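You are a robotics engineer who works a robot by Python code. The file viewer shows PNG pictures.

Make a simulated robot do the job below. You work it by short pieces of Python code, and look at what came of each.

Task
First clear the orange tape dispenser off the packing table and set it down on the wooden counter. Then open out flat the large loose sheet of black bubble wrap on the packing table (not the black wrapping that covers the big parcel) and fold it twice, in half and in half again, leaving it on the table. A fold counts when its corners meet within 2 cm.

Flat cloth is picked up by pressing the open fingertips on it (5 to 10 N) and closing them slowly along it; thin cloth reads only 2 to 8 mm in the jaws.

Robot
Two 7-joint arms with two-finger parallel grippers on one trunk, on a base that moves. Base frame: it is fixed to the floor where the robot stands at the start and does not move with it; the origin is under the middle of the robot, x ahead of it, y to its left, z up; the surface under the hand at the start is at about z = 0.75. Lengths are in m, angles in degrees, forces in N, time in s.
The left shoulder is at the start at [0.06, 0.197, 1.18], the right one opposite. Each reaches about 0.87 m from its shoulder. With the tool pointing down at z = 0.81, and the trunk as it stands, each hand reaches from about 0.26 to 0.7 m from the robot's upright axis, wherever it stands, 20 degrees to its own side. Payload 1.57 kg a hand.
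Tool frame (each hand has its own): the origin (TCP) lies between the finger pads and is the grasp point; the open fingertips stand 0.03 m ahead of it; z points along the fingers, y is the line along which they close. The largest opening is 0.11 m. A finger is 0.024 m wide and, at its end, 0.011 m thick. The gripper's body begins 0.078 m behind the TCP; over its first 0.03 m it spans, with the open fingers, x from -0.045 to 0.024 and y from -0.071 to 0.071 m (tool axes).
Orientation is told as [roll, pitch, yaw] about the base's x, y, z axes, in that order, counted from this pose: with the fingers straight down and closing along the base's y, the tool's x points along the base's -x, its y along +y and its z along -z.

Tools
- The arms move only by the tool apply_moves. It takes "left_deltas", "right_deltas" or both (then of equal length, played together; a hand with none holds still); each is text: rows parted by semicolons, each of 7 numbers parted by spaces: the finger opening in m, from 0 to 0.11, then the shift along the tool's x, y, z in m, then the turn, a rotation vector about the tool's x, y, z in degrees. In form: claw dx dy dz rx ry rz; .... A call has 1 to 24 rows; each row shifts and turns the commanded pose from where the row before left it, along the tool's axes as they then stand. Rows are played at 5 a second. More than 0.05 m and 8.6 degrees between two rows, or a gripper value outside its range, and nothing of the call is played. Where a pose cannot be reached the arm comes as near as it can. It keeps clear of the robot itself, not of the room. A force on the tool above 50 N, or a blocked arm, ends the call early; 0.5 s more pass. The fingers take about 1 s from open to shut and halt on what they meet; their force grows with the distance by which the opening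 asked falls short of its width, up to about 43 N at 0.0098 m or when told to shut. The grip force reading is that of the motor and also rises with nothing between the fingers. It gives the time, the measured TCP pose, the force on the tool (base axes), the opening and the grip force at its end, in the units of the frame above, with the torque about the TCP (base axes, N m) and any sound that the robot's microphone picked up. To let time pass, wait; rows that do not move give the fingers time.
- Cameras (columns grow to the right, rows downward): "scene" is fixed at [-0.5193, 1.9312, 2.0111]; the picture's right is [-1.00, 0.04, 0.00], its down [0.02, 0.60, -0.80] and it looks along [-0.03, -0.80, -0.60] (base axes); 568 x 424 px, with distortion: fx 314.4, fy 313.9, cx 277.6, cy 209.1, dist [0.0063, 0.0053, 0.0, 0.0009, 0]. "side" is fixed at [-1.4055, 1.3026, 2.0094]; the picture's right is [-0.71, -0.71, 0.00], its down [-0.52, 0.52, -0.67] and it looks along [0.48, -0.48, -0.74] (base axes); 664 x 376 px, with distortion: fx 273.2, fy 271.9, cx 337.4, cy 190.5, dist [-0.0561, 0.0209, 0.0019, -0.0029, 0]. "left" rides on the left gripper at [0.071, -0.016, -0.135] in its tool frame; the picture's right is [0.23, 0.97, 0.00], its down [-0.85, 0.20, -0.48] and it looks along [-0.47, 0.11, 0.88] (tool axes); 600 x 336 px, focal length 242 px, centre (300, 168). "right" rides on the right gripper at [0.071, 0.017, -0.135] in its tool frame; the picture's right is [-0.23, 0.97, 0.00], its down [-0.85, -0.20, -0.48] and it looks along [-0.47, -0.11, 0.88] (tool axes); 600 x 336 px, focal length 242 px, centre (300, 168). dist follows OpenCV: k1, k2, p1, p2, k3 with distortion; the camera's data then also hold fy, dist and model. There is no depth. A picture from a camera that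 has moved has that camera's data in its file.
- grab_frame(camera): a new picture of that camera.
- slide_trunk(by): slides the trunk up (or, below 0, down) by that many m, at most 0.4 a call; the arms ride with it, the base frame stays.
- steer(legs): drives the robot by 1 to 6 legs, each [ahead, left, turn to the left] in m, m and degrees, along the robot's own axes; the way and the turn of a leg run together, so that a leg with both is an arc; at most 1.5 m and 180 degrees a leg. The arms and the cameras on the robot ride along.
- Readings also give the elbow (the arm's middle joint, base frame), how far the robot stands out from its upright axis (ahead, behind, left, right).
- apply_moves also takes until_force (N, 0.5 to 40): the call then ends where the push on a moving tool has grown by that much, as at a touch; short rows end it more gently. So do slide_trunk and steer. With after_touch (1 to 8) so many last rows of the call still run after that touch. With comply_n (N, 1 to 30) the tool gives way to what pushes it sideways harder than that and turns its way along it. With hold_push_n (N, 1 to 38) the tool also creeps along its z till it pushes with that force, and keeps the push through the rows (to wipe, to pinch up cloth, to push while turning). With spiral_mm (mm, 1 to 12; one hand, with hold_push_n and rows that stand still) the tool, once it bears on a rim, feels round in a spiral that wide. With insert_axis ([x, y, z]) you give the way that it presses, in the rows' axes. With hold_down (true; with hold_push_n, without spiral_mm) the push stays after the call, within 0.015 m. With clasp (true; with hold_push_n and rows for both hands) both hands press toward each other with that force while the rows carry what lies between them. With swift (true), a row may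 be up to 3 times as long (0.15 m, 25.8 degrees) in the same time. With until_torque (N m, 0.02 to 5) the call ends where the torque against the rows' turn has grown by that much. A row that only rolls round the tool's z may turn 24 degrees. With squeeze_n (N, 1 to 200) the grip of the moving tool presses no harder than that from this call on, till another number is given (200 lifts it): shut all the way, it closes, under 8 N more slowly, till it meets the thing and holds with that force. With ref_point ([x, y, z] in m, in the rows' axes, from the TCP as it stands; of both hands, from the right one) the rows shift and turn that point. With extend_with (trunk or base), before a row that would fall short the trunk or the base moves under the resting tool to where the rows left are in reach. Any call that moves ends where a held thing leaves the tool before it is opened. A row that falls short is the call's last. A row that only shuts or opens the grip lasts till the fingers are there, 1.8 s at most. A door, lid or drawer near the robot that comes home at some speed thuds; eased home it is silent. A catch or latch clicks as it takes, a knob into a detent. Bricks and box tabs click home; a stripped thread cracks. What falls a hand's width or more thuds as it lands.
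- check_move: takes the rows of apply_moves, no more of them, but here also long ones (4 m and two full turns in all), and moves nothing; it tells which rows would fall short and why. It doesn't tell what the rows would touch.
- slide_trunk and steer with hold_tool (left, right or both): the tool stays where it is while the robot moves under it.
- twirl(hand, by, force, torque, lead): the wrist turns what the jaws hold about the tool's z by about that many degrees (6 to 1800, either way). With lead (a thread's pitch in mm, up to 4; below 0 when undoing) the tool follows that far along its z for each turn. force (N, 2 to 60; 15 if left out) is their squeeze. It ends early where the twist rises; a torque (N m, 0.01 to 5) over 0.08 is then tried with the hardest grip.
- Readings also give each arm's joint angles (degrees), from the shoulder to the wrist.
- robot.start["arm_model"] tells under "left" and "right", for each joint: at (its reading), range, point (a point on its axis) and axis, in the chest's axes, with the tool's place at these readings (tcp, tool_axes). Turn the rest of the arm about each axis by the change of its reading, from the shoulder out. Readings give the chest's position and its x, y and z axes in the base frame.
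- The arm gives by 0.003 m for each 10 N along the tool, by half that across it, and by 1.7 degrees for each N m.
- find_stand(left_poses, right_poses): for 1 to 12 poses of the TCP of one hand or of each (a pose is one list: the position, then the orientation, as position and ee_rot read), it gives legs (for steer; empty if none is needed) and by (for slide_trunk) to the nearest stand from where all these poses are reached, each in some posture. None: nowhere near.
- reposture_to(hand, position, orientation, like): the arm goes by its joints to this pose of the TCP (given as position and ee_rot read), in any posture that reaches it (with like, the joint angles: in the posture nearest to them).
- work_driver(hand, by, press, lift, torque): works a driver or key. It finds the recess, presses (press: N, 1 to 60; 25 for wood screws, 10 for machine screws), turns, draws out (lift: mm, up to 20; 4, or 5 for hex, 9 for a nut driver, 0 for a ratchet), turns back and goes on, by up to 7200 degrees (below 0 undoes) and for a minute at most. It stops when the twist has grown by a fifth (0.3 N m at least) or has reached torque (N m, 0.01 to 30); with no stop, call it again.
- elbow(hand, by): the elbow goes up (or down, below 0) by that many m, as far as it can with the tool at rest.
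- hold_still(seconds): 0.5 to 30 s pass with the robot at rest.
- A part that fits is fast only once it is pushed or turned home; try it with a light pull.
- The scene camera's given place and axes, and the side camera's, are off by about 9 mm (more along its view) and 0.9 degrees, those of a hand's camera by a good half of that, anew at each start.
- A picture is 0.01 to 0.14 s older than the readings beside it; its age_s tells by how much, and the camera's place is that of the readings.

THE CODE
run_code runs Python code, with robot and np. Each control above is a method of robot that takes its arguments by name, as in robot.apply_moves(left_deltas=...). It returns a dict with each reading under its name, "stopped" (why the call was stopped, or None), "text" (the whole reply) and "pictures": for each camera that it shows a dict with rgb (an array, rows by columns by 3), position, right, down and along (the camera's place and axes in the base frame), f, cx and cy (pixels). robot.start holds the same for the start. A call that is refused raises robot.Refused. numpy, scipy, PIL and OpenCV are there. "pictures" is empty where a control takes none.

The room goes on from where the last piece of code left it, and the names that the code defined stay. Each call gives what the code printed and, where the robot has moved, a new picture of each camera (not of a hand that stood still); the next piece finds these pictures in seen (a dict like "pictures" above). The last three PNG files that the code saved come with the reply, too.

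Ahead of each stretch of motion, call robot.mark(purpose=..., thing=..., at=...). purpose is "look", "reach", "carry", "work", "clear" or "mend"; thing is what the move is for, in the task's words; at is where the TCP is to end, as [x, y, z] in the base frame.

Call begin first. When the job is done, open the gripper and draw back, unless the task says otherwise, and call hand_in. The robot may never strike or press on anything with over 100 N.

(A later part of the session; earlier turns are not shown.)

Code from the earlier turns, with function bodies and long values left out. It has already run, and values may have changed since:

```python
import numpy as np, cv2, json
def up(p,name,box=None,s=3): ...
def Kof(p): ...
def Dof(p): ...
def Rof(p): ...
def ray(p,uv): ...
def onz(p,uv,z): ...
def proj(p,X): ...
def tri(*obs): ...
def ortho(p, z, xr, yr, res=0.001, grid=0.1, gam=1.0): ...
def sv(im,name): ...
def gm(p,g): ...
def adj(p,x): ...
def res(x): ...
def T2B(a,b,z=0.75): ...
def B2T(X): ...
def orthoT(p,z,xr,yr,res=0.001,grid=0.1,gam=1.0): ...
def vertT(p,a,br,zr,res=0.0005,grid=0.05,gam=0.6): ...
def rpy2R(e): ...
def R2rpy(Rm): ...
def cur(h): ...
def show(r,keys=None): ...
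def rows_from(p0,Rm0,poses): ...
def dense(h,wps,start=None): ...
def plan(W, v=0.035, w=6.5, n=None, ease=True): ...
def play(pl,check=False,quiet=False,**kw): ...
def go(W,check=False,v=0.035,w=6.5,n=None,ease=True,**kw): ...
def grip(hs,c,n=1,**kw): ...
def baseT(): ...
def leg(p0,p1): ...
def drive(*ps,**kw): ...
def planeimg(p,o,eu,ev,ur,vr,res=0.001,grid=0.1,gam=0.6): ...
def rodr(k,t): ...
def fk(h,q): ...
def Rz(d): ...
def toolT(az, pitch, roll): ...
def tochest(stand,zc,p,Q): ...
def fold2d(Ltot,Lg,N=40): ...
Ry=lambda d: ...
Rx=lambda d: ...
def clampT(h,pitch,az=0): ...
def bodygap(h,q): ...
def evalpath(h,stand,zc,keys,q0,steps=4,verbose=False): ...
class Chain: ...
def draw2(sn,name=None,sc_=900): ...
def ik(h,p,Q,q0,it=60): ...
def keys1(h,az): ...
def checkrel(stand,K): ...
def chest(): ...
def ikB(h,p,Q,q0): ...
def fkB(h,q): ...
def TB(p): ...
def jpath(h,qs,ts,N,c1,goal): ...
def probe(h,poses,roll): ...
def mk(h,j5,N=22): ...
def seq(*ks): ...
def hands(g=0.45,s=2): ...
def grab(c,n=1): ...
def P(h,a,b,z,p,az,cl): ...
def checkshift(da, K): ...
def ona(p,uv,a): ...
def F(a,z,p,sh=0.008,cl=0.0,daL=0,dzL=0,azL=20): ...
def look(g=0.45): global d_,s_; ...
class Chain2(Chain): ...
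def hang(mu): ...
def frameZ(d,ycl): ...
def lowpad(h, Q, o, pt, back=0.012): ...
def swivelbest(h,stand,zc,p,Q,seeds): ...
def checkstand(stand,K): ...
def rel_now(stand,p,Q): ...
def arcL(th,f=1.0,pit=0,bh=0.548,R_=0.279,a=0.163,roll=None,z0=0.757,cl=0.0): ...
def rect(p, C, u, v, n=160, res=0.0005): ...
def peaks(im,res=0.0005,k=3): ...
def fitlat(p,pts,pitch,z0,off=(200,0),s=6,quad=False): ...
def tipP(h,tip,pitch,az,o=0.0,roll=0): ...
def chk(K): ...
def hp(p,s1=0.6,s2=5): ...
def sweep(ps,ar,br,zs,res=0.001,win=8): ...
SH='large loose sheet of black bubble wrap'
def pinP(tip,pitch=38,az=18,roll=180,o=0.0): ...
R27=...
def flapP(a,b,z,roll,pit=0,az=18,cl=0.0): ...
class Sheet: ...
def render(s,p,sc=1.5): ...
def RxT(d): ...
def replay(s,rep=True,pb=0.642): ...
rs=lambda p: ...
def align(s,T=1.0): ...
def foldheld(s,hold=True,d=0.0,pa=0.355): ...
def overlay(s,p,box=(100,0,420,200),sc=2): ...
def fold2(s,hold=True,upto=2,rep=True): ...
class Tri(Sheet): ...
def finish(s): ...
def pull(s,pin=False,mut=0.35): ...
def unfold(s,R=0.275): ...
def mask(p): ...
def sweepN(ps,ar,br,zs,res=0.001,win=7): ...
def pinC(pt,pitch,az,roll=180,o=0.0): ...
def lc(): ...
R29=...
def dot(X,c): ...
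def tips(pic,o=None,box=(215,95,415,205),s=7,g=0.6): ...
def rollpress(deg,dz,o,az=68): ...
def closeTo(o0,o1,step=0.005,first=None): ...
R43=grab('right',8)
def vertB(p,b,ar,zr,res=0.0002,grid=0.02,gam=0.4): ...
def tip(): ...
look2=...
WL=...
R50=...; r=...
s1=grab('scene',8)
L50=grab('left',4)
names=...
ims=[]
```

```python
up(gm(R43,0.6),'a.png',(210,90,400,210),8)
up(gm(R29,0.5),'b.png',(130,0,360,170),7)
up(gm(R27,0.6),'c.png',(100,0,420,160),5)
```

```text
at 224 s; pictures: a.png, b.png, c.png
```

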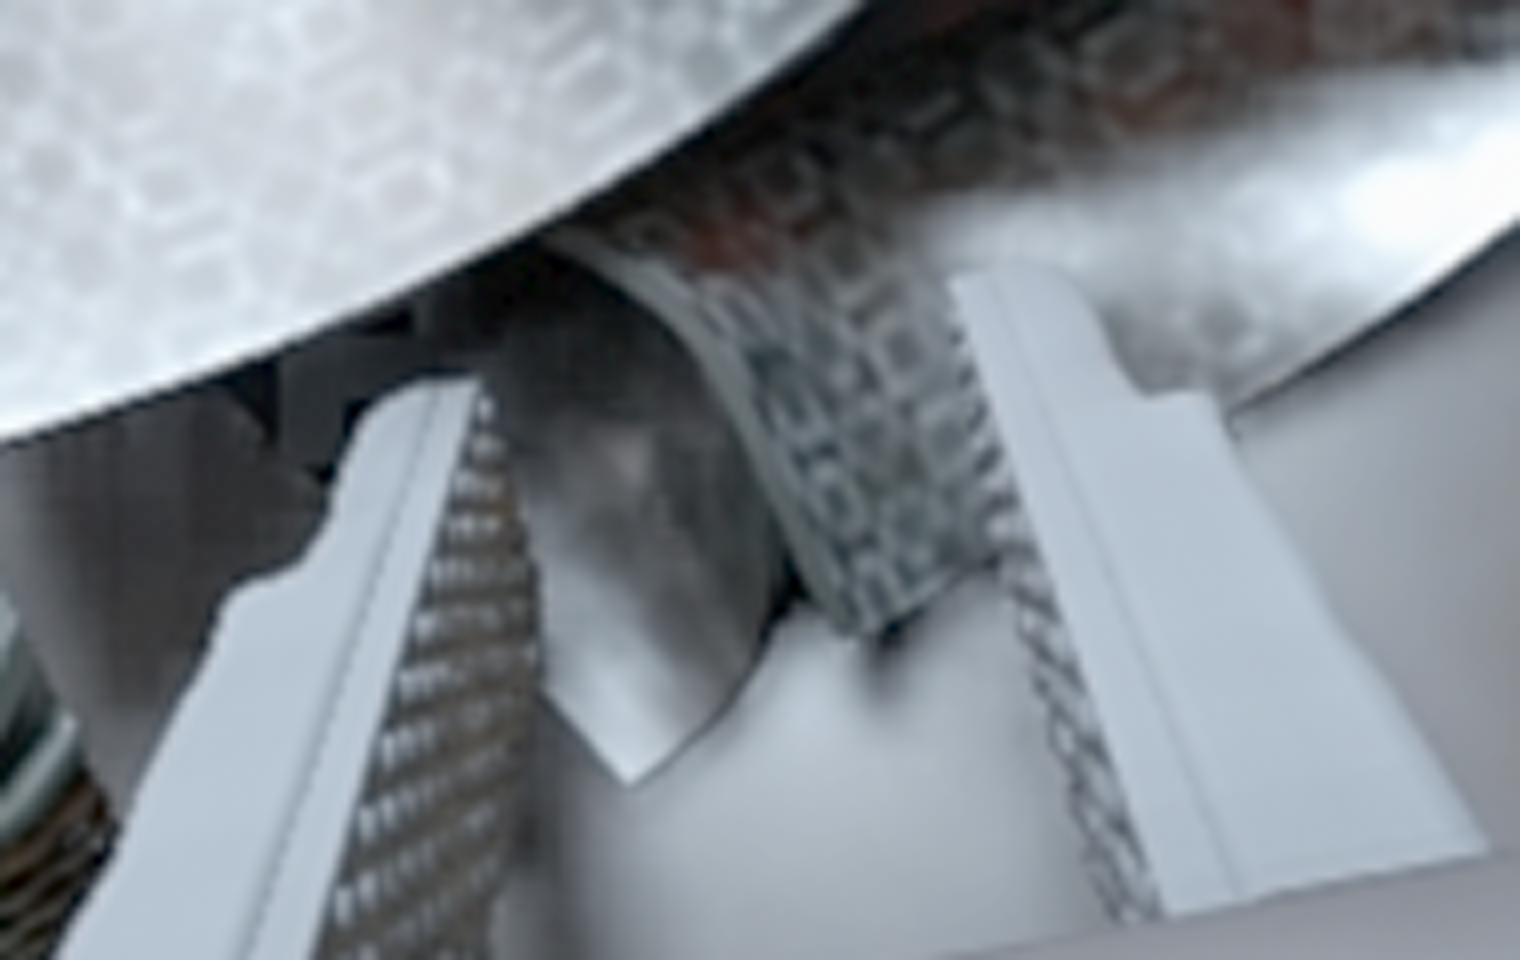

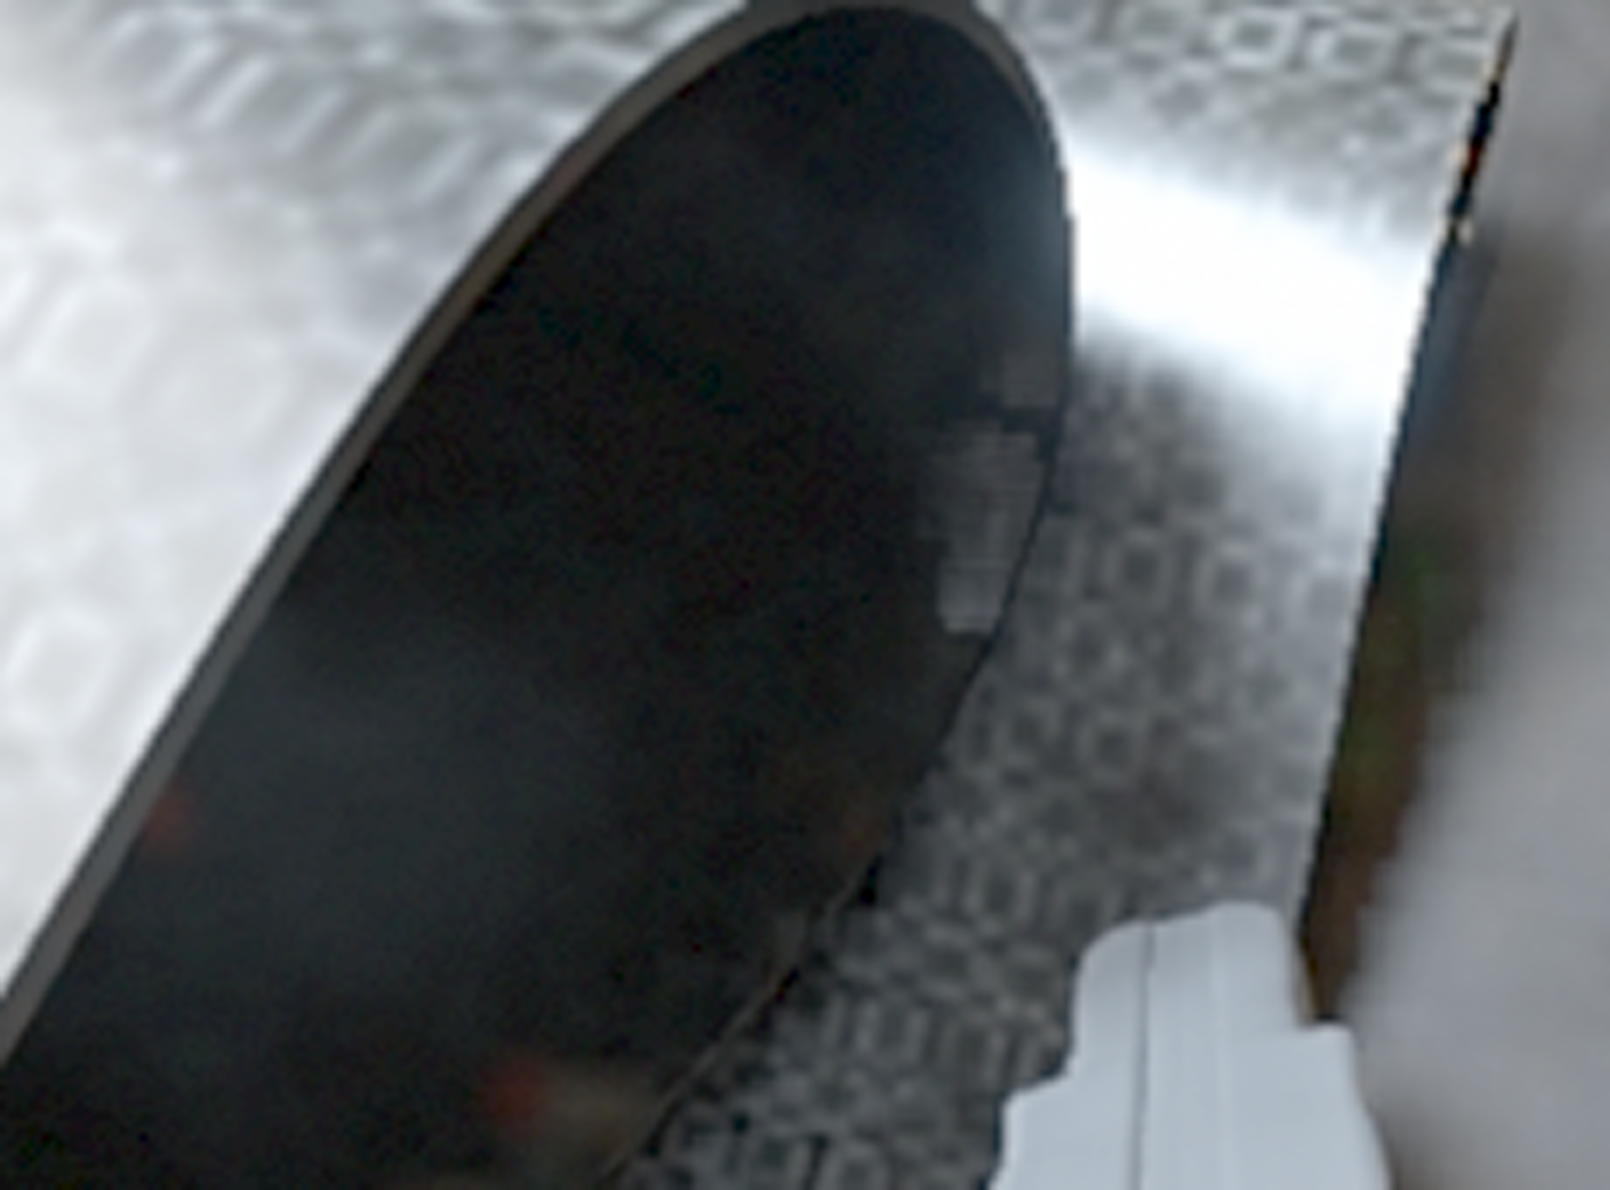

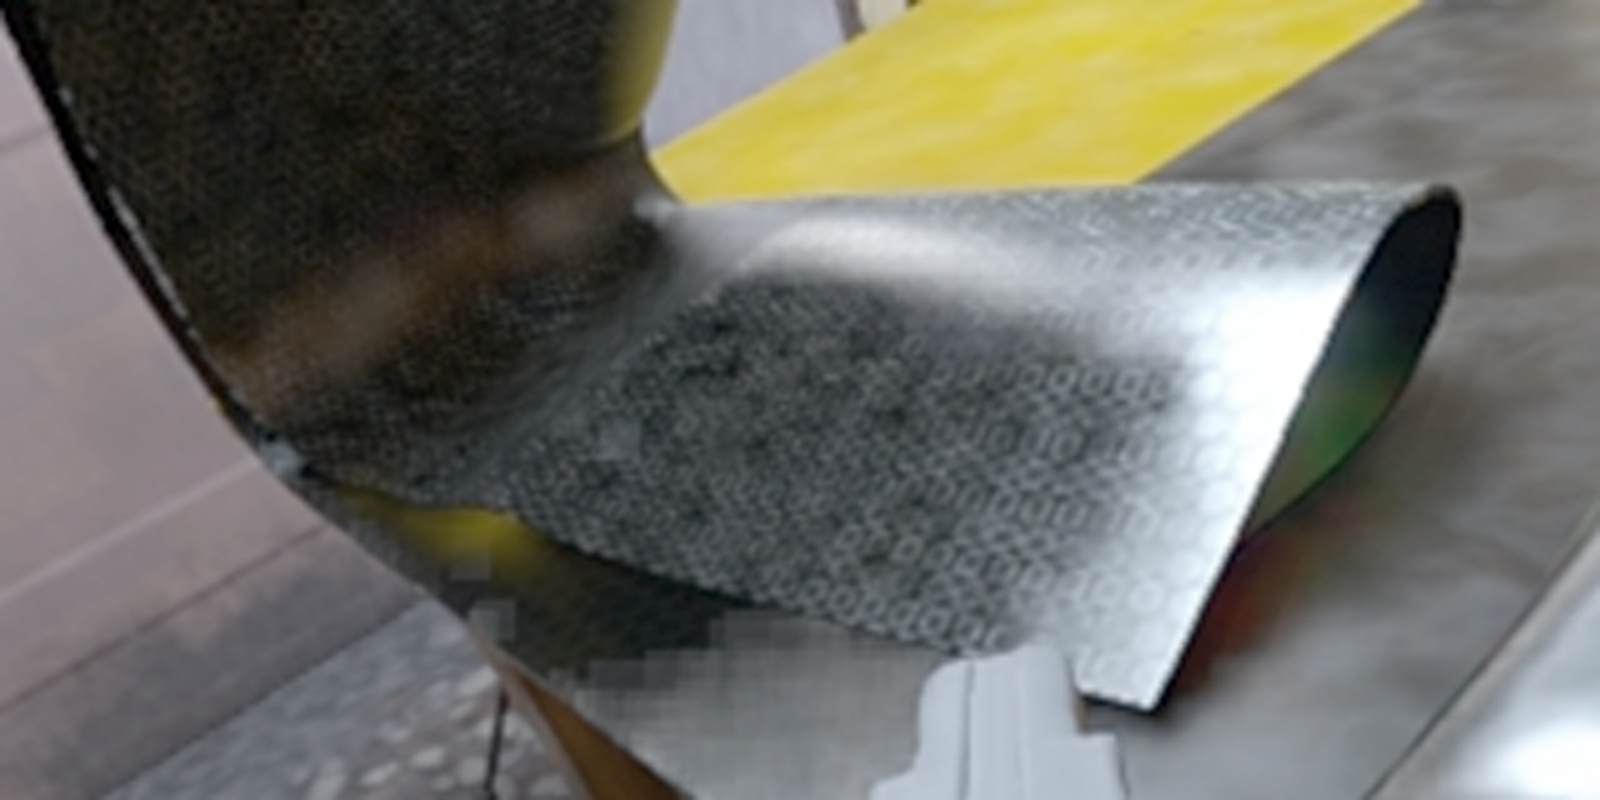

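```python
def camAt(P,h='right',ref=None):
    ref=ref or R50
    p0,Q0=REFPOSE[h]
    p,Q=P[0],P[1]; M=Q@Q0.T
    c=dict(ref)
    c['position']=p+M@(np.array(ref['position'])-p0)
    for k in('right','down','along'): c[k]=M@np.array(ref[k])
    return c
REFPOSE={'right':cur('right')}
for b in (0.24,0.30):
  for pit,az in ((40,35),(40,50),(50,50),(35,60),(50,62)):
    P=pinP((0.40,b,0.762),pit,az); c=camAt(P)
    uv=proj(c,np.array([T2B(0.205,bb,0.755) for bb in (0.2,0.3,0.4,0.5)]+[T2B(0.42,0.172,0.77)]))
    p,Q=P[:2]
    cs=[B2T(p+Q@np.array([x,y,z])) for x in(-0.045,) for y in(-0.071,0.071) for z in(-0.078,)]
    t=chk({'right':[pinP((0.3,0.25,0.82),40,35),P]})
    print(b,pit,az,np.round(uv).astype(int).tolist(),np.round(cs,3).tolist(),t[:40])
```

```text
0.24 40 35 [[216, 495], [101, 381], [22, 302], [-36, 245], [404, 167]] [[0.274, 0.239, 0.806], [0.356, 0.122, 0.806]] every row is in reach
0.24 40 50 [[147, 437], [79, 309], [33, 223], [0, 160], [399, 192]] [[0.279, 0.206, 0.806], [0.388, 0.115, 0.806]] every row is in reach
0.24 50 50 [[176, 404], [97, 302], [34, 221], [-17, 155], [398, 196]] [[0.285, 0.213, 0.824], [0.394, 0.122, 0.824]] every row is in reach
0.24 35 60 [[99, 401], [70, 264], [52, 179], [40, 120], [392, 206]] [[0.285, 0.182, 0.797], [0.408, 0.111, 0.797]] every row is in reach
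0.24 50 62 [[137, 363], [84, 253], [42, 165], [7, 92], [388, 215]] [[0.293, 0.19, 0.824], [0.418, 0.123, 0.824]] every row is in reach
0.3 40 35 [[314, 592], [164, 443], [66, 346], [-3, 277], [506, 203]] [[0.274, 0.299, 0.806], [0.356, 0.182, 0.806]] every row is in reach
0.3 40 50 [[206, 547], [116, 379], [59, 271], [19, 195], [493, 257]] [[0.279, 0.266, 0.806], [0.388, 0.175, 0.806]] every row is in reach
0.3 50 50 [[234, 480], [142, 361], [70, 268], [13, 193], [480, 257]] [[0.285, 0.273, 0.824], [0.394, 0.182, 0.824]] every row is in reach
0.3 35 60 [[127, 531], [86, 338], [62, 226], [47, 153], [482, 292]] [[0.285, 0.242, 0.797], [0.408, 0.171, 0.797]] every row is in reach
0.3 50 62 [[176, 444], [114, 316], [66, 215], [27, 134], [455, 294]] [[0.293, 0.25, 0.824], [0.418, 0.183, 0.824]] every row is in reach
at 224 s; pictures: scene, side
```

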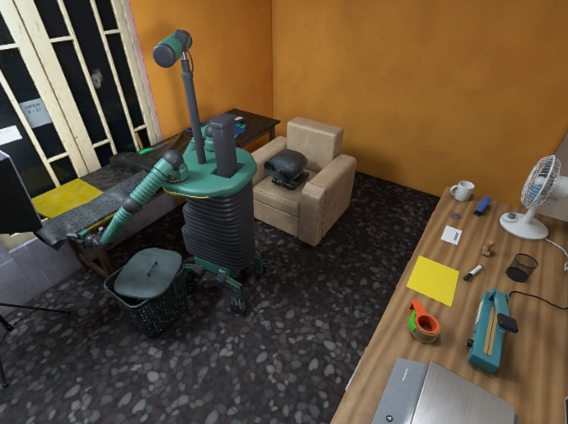

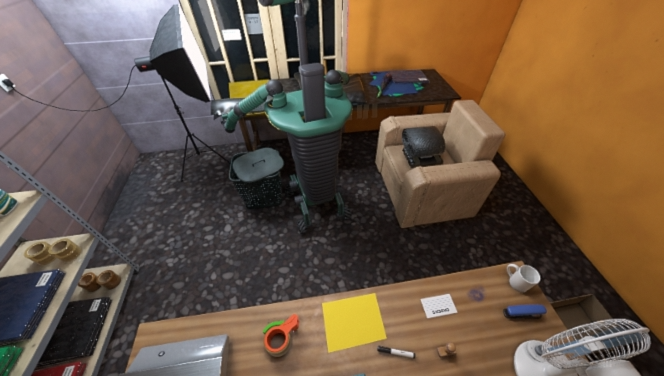

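```python
WR=[pinP((0.207,0.215,0.772),39,26),pinP((0.30,0.265,0.808),44,40),pinP((0.413,0.30,0.803),48,52)]
r=go({'right':WR},check=True)
if 'every' in r['text']:
    robot.mark(purpose='reach',thing=SH,at=[float(x) for x in WR[-1][0]])
    r=go({'right':WR},v=0.035,w=6.5)
    print(np.round(tip(),4))
    R51=grab('right',4)
    sv(cv2.resize(gm(R51,0.7),None,fx=2.4,fy=2.4,interpolation=cv2.INTER_CUBIC),'b.png')
    sv(orthoT(R51,0.755,(0.15,0.55),(0.1,0.7),0.0005,0.05,0.7),'c.png')
```

```text
10 every row is in reach
t 227.0 stopped: None base [-0.1294, 0.2728, -25.4] chest z 1.1786
  left T [0.1938 0.8296 0.7593] rpy [-86.1, -1.1, 71.8] F [0.6, -0.6, 0.3] open 0.0056 gf 25.5 q [70.0, 117.4, 41.8, 40.8, -95.9, -50.0, 103.9]
  right T [0.4051 0.2927 0.8308] rpy [-0.2, 41.8, -164.5] F [0.8, 0.8, -0.5] open 0.0 gf 27.5 q [-0.1, 73.3, 19.5, 73.1, 81.5, 7.3, 60.1]
   right joints allow a turn about the tool's z of: [110.0, -360.0]
[0.4119 0.3015 0.8004]
at 227 s; pictures: scene, right, side, b.png, c.png
```

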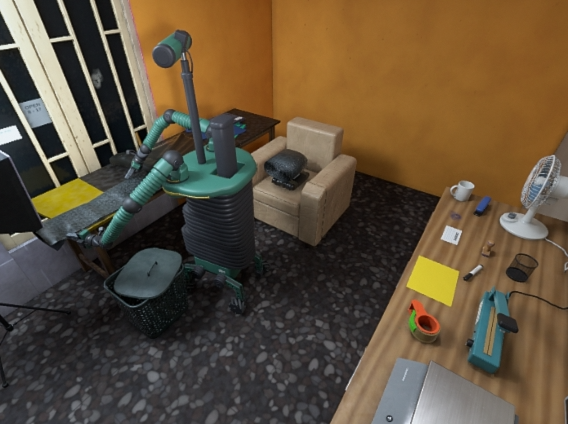

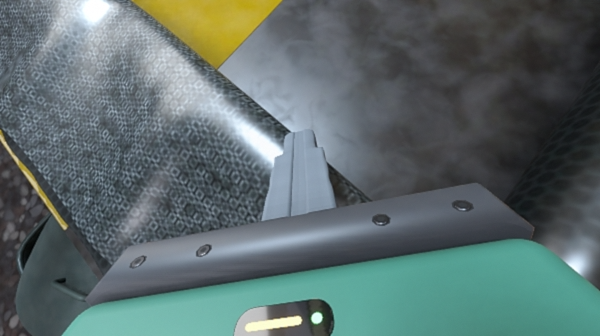

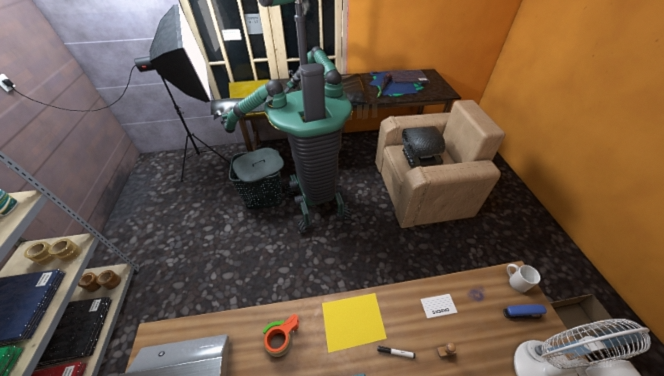

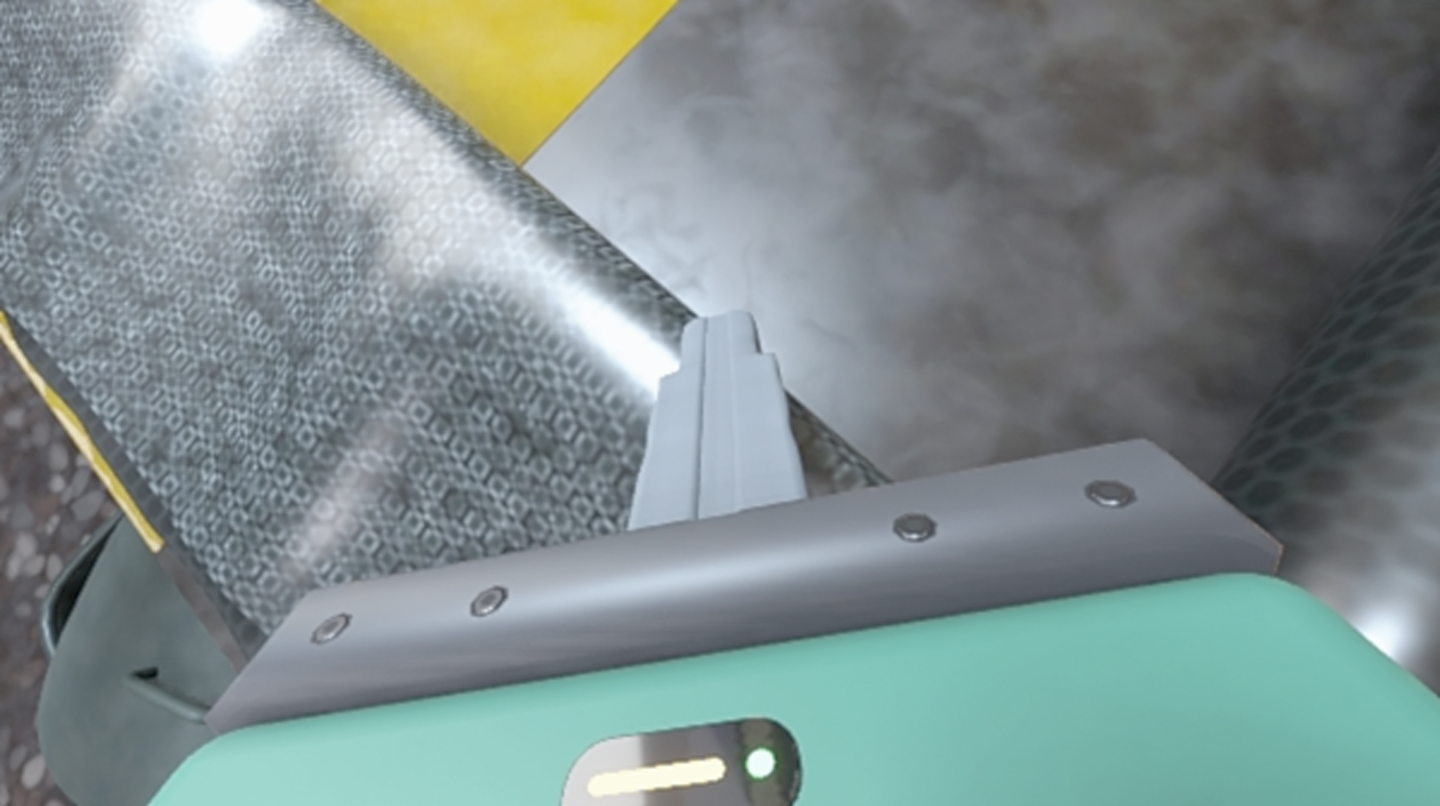

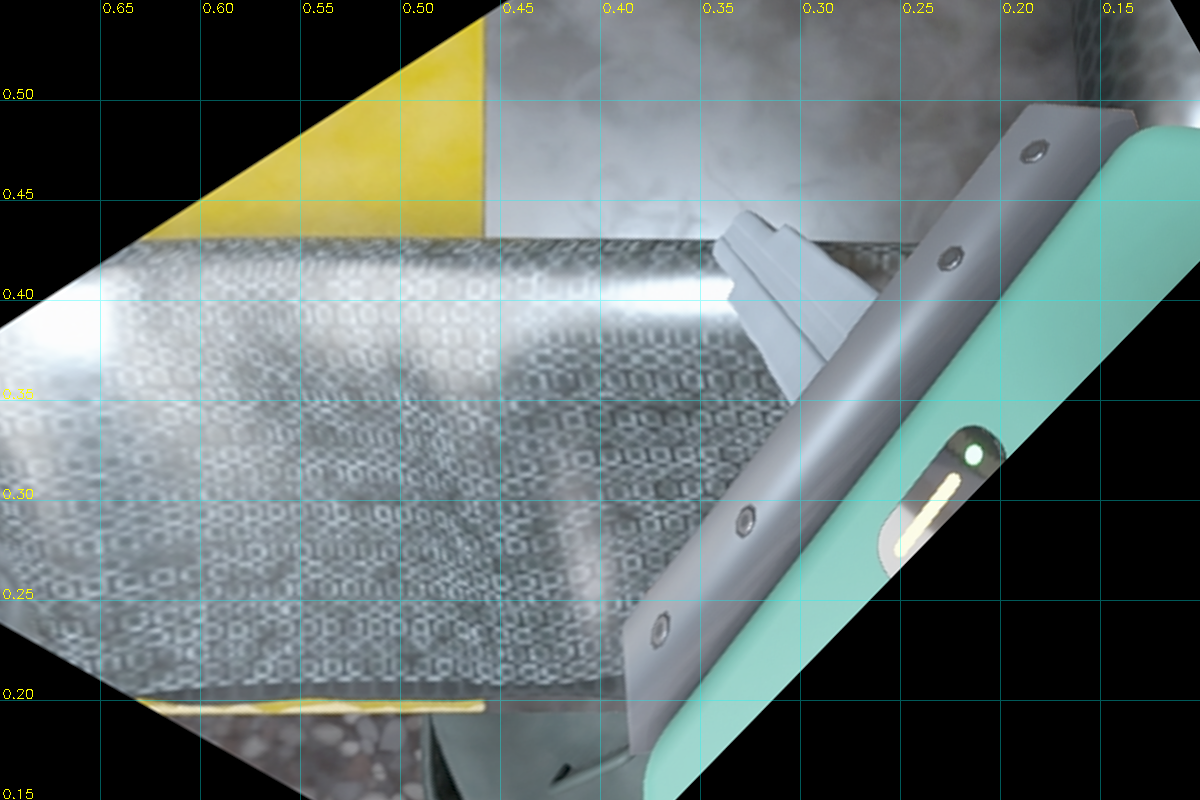

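```python
def edgeview(ps,name,br=(0.33,0.66)):
    ims=[]
    for p in ps:
        im=orthoT(p,0.755,(0.18,0.245),br,0.00022,0.01,0.55); ims.append(im)
    sv(np.vstack(ims),name)
K=[pinP((0.412,0.30,0.790),48,52),pinP((0.410,0.30,0.781),48,52),pinP((0.406,0.30,0.774),48,52),pinP((0.402,0.30,0.769),48,52)]
robot.mark(purpose='work',thing=SH,at=[float(x) for x in K[-1][0]])
r=play({'right':K+[K[-1]]})
print(np.round(tip(),4))
R52=grab('right',4)
sv(cv2.resize(gm(R52,0.7),None,fx=2.4,fy=2.4,interpolation=cv2.INTER_CUBIC),'b.png')
sv(orthoT(R52,0.755,(0.15,0.55),(0.1,0.7),0.0005,0.05,0.7),'c.png')
edgeview([R50,R51,R52],'a.png')
```

```text
t 228.9 stopped: None base [-0.1294, 0.2728, -25.4] chest z 1.1771
  left T [0.1938 0.8297 0.7593] rpy [-86.0, -1.0, 71.9] F [0.3, -0.2, 0.0] open 0.0056 gf 25.8 q [70.6, 117.4, 42.9, 41.3, -97.0, -49.5, 103.7]
  right T [0.397  0.2911 0.8014] rpy [0.2, 42.2, -164.3] F [0.2, -0.2, 0.6] open 0.0 gf 26.7 q [12.5, 84.2, 41.5, 72.9, 72.6, -6.7, 47.7]
   right joints allow a turn about the tool's z of: [160.0, -360.0]
[0.404  0.2999 0.7711]
at 229 s; pictures: scene, right, side, b.png, c.png, a.png
```

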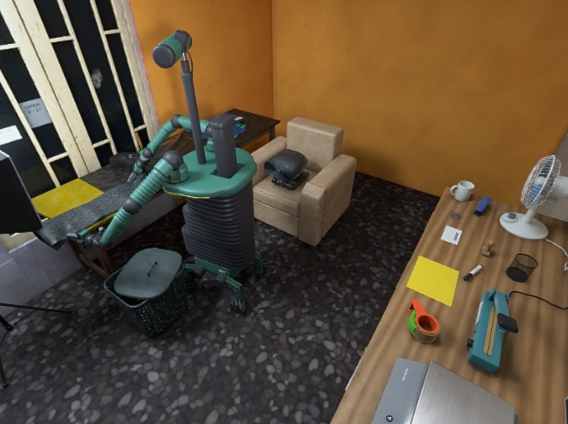

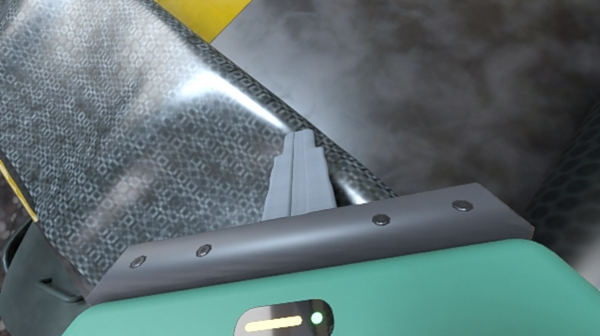

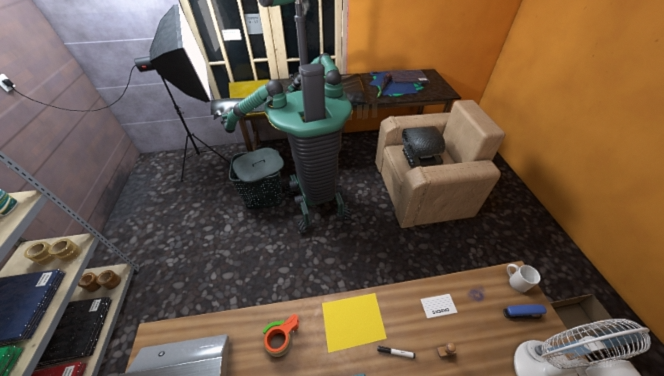

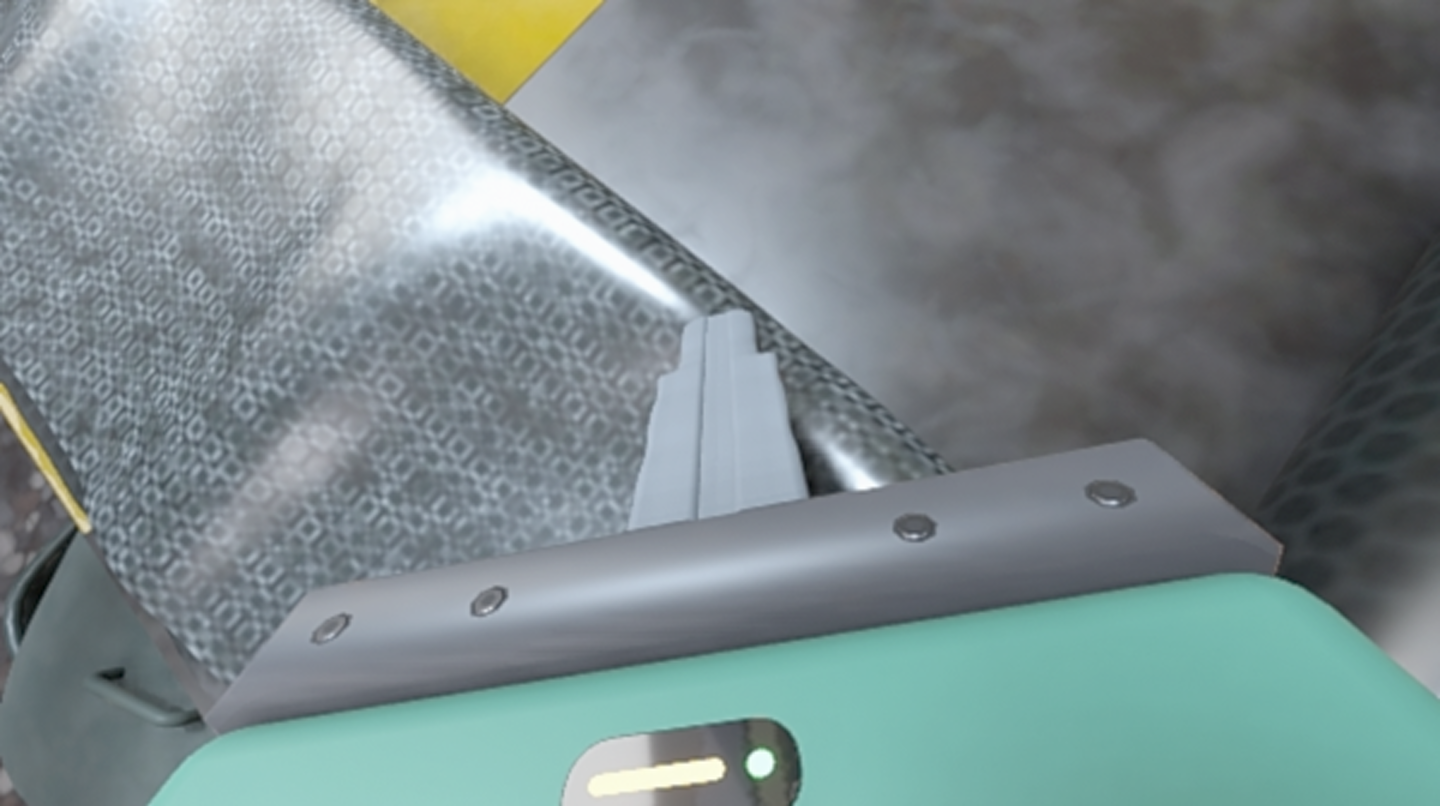

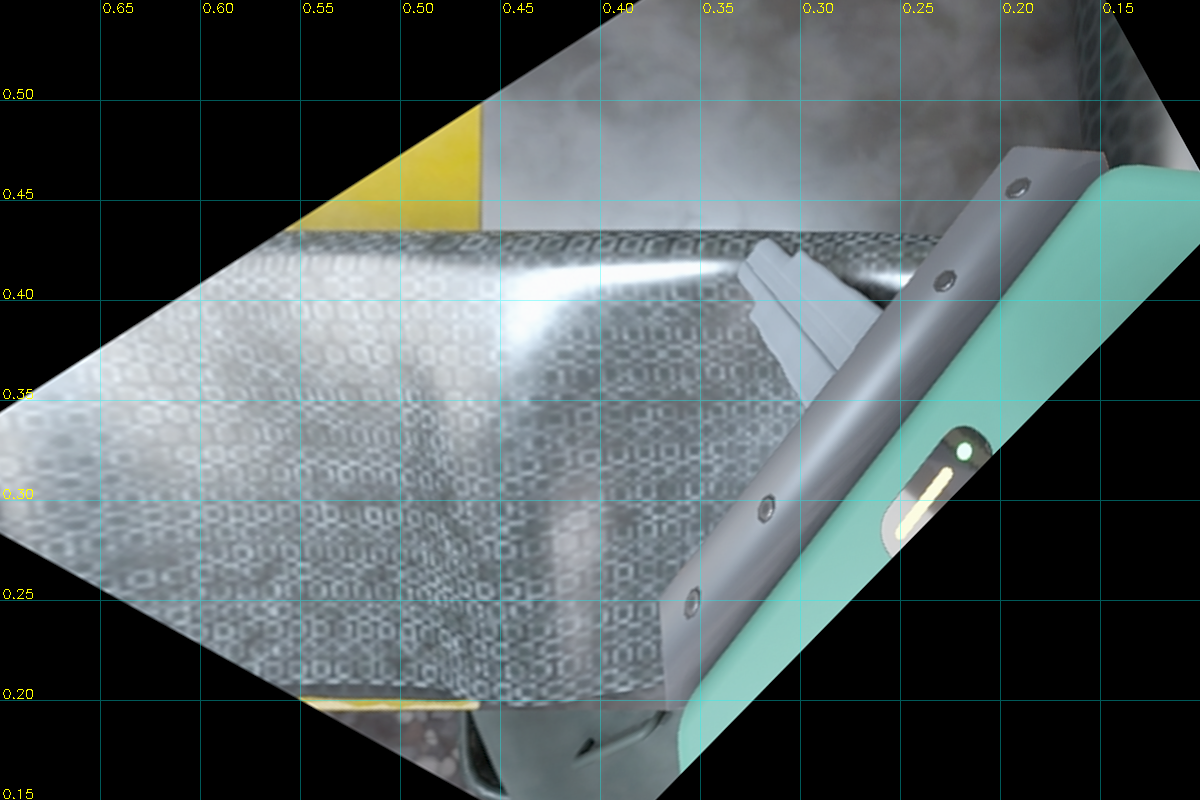

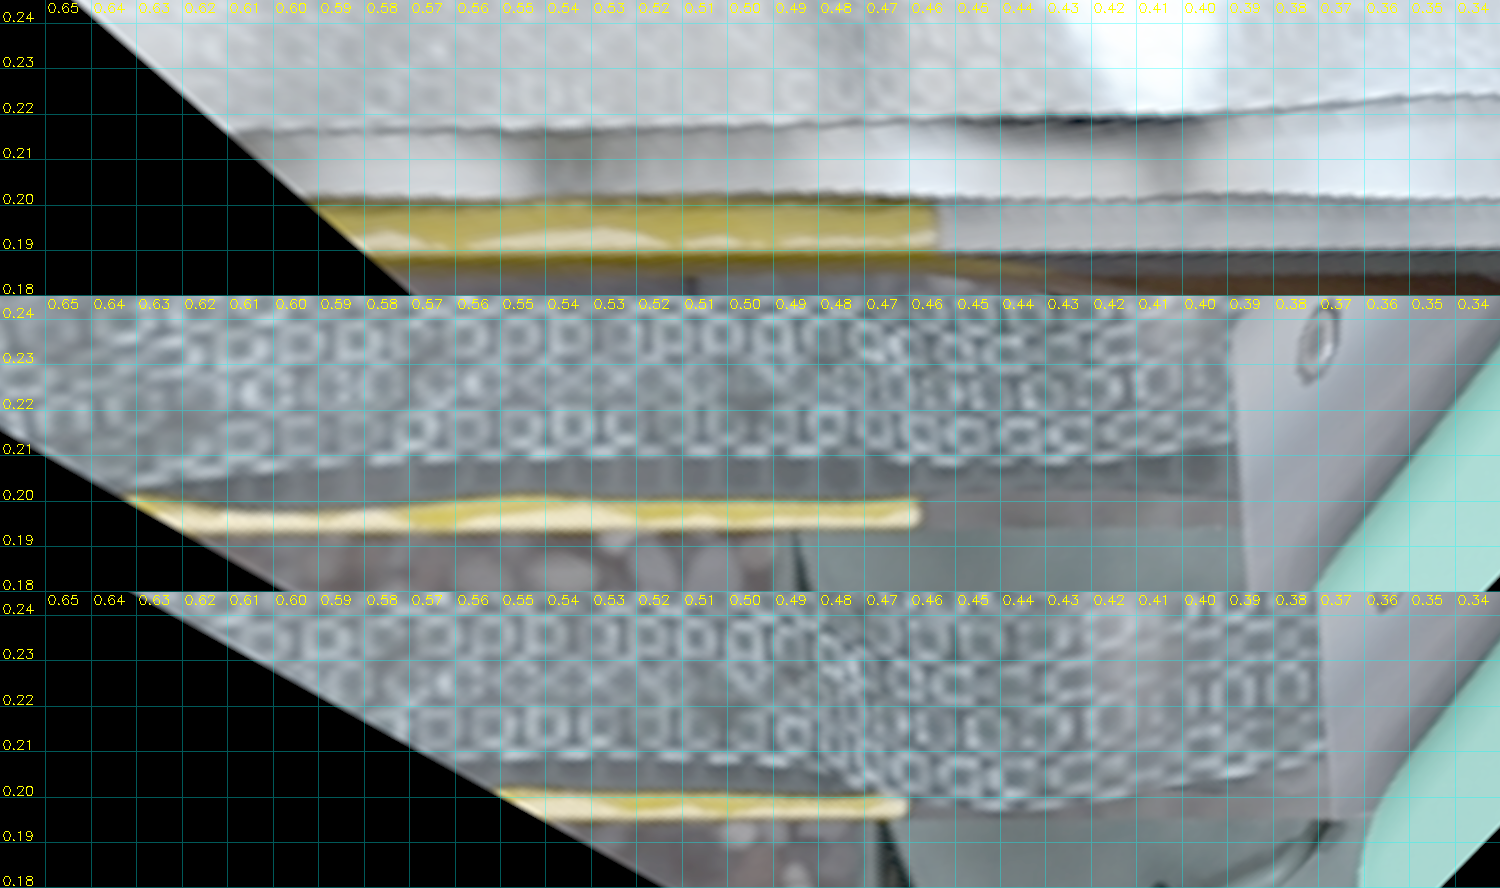

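```python
R52=grab('right',10)
def enh(p,box,s,lo=30,hi=170):
    im=p['rgb'][box[1]:box[3],box[0]:box[2]].astype(float)
    im=np.clip((im-lo)/(hi-lo),0,1)*255
    return cv2.resize(im.astype(np.uint8),None,fx=s,fy=s,interpolation=cv2.INTER_CUBIC)
sv(np.hstack([enh(R51,(30,190,130,310),8,20,130),enh(R52,(10,190,110,310),8,20,130)]),'a.png')
s2=grab('scene',8)
sv(np.vstack([orthoT(s1,0.757,(0.15,0.55),(0.1,1.0),0.0006,0.05,0.5),orthoT(s2,0.757,(0.15,0.55),(0.1,1.0),0.0006,0.05,0.5)]),'c.png')
```

```text
at 229 s; pictures: a.png, c.png
```

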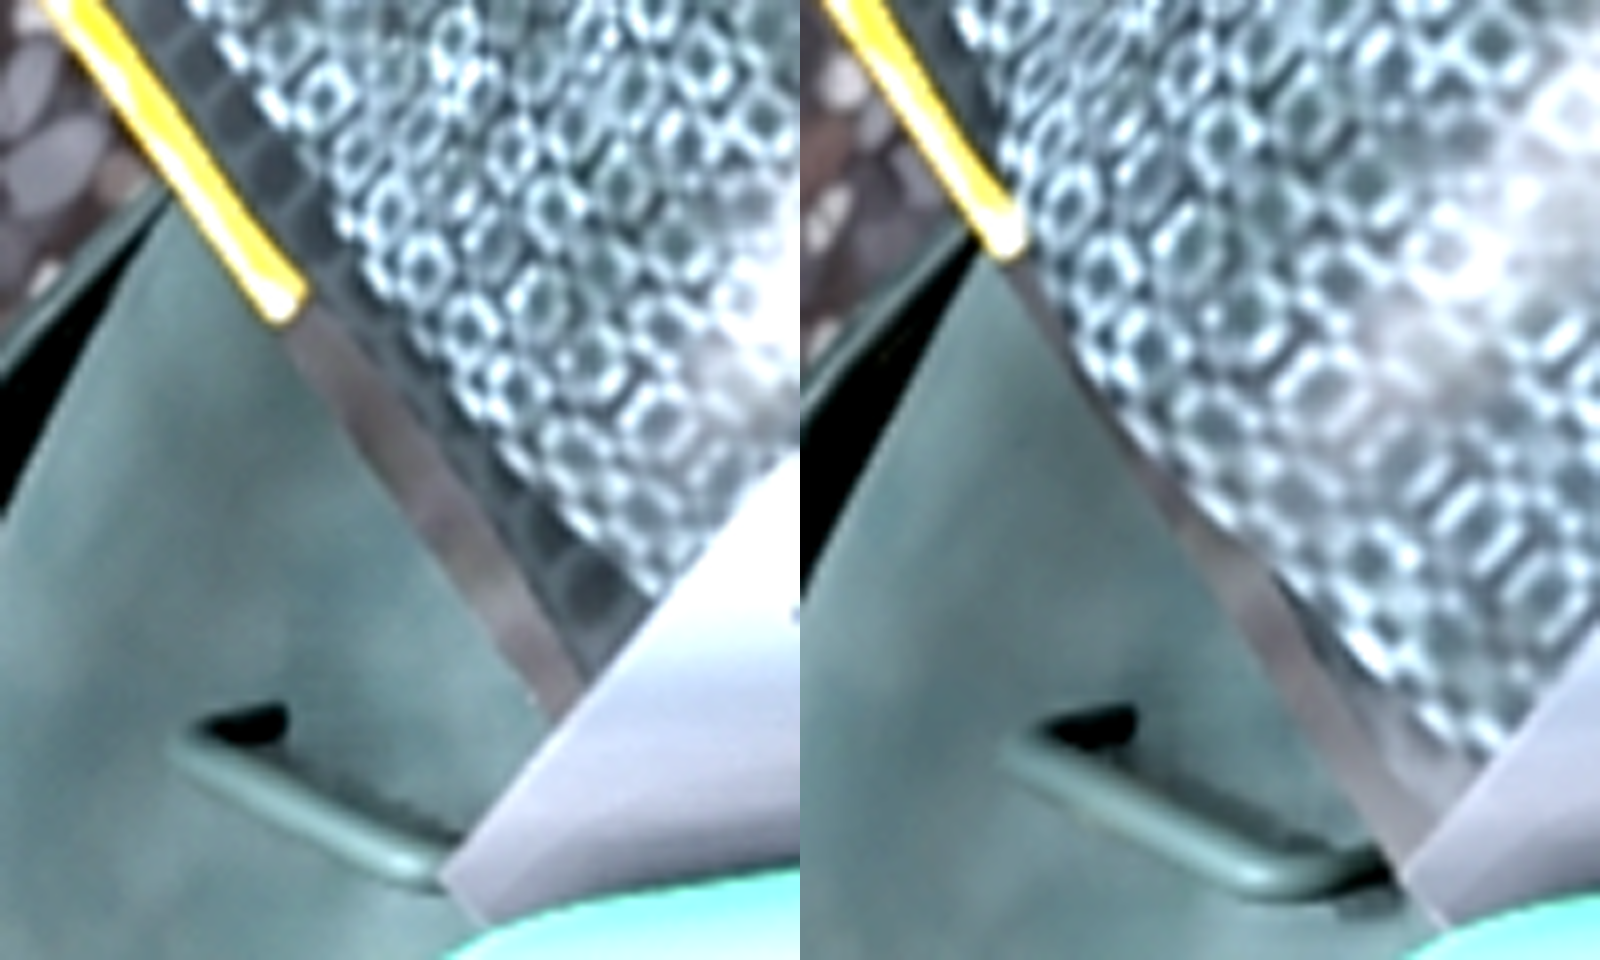

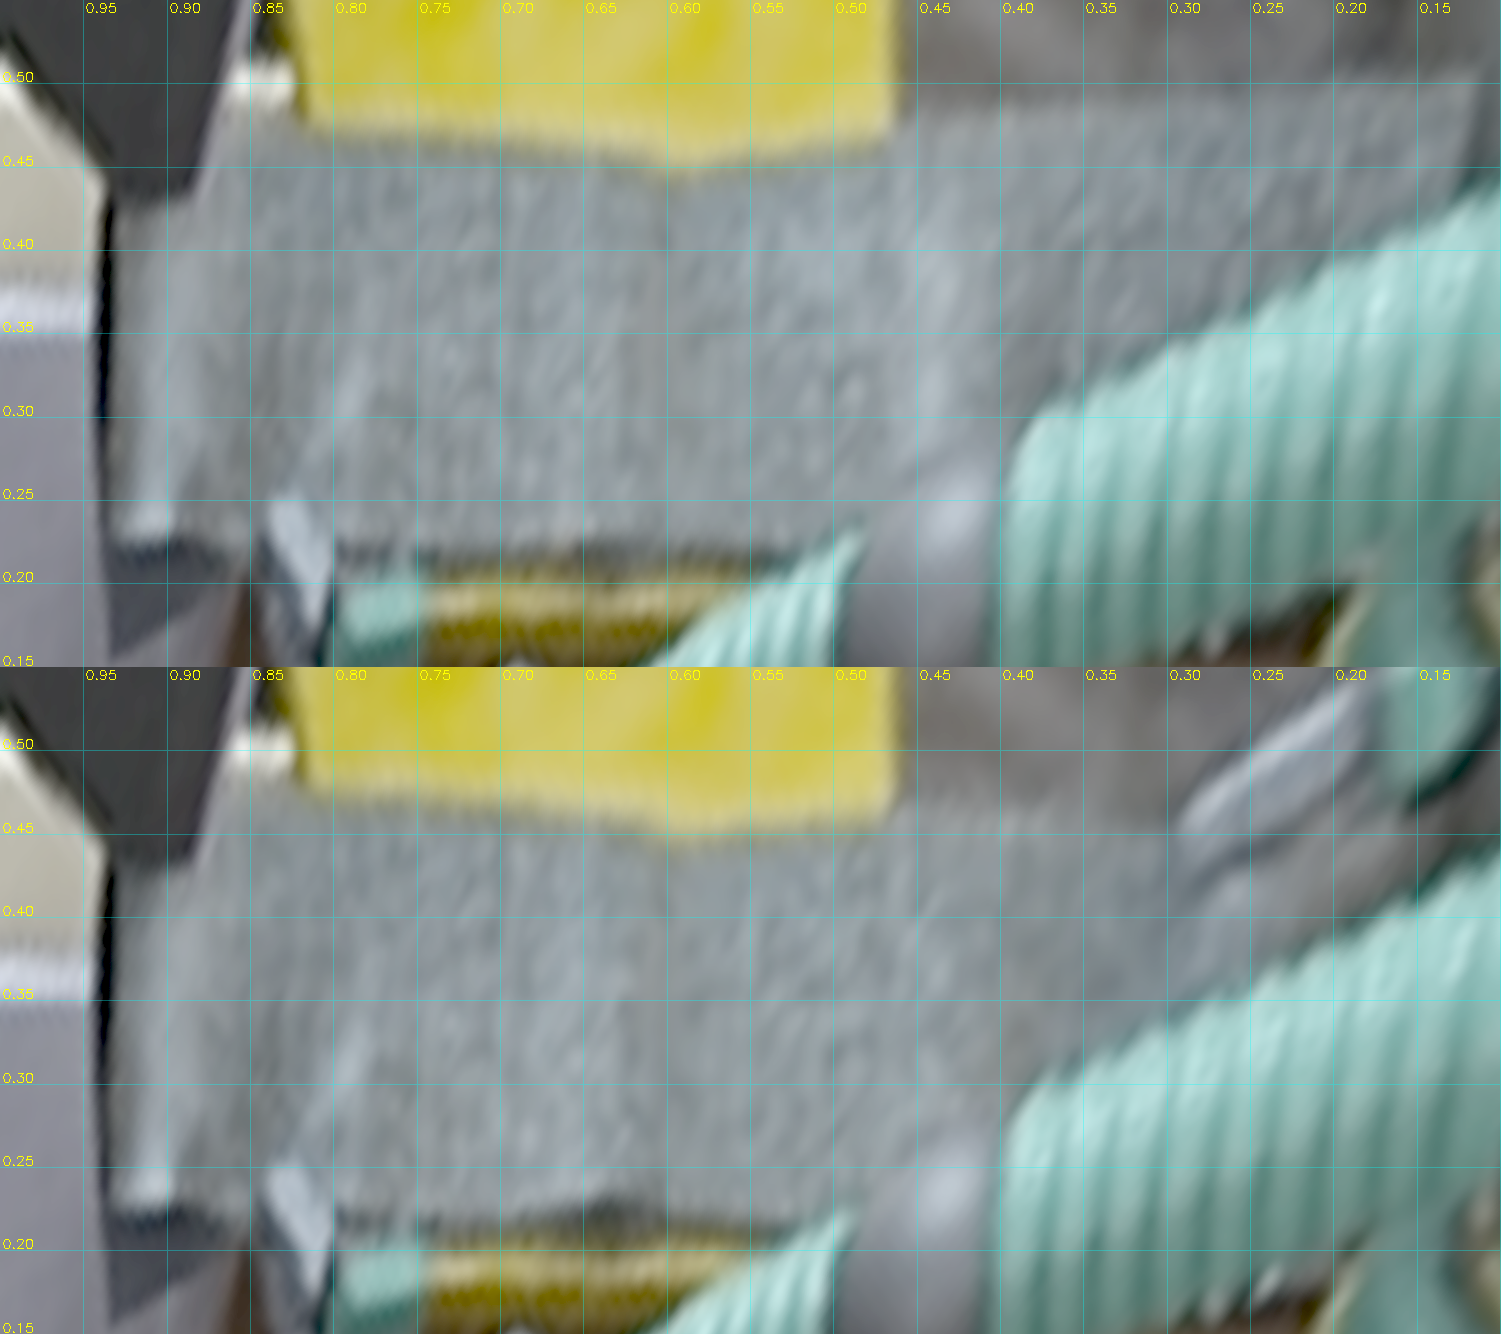

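```python
K=[pinP((0.402,0.30,0.767),48,52),pinP((0.4008,0.30,0.762),48,52),pinP((0.4005,0.30,0.758),48,52),pinP((0.4005,0.30,0.755),48,52),pinP((0.4005,0.30,0.752),48,52)]
robot.mark(purpose='work',thing=SH,at=[float(x) for x in K[-2][0]])
r=play({'right':K},until_force=4.5)
print(np.round(tip(),4))
R53=grab('right',6)
sv(cv2.resize(gm(R53,0.7),None,fx=2.4,fy=2.4,interpolation=cv2.INTER_CUBIC),'b.png')
sv(orthoT(R53,0.755,(0.15,0.55),(0.1,0.7),0.0005,0.05,0.7),'c.png')
edgeview([R51,R52,R53],'a.png')
```

```text
t 230.6 stopped: stopped in row 5 (right hand): the force on the tool changed by as much as was asked; the commanded pose now lies on the row's line, as far along as the tool got base [-0.1294, 0.2728, -25.4] chest z 1.1771
  left T [0.1935 0.8295 0.7595] rpy [-86.0, -1.1, 71.8] F [0.7, -0.2, 0.1] open 0.0056 gf 25.7 q [70.5, 117.4, 42.9, 41.3, -97.0, -49.5, 103.8]
  right T [0.3935 0.2907 0.7873] rpy [0.2, 42.2, -164.3] F [0.6, -1.2, 1.6] open 0.0 gf 26.8 q [13.2, 87.1, 43.3, 71.7, 68.9, -7.8, 48.5]
   right joints allow a turn about the tool's z of: [160.0, -360.0] | stopped in row 5 (right hand): the force on the tool changed by as much as was asked; the commanded pose now lies on the row's line, as far along as the tool got
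[0.4005 0.2995 0.757 ]
at 231 s; pictures: scene, right, side, b.png, c.png, a.png
```

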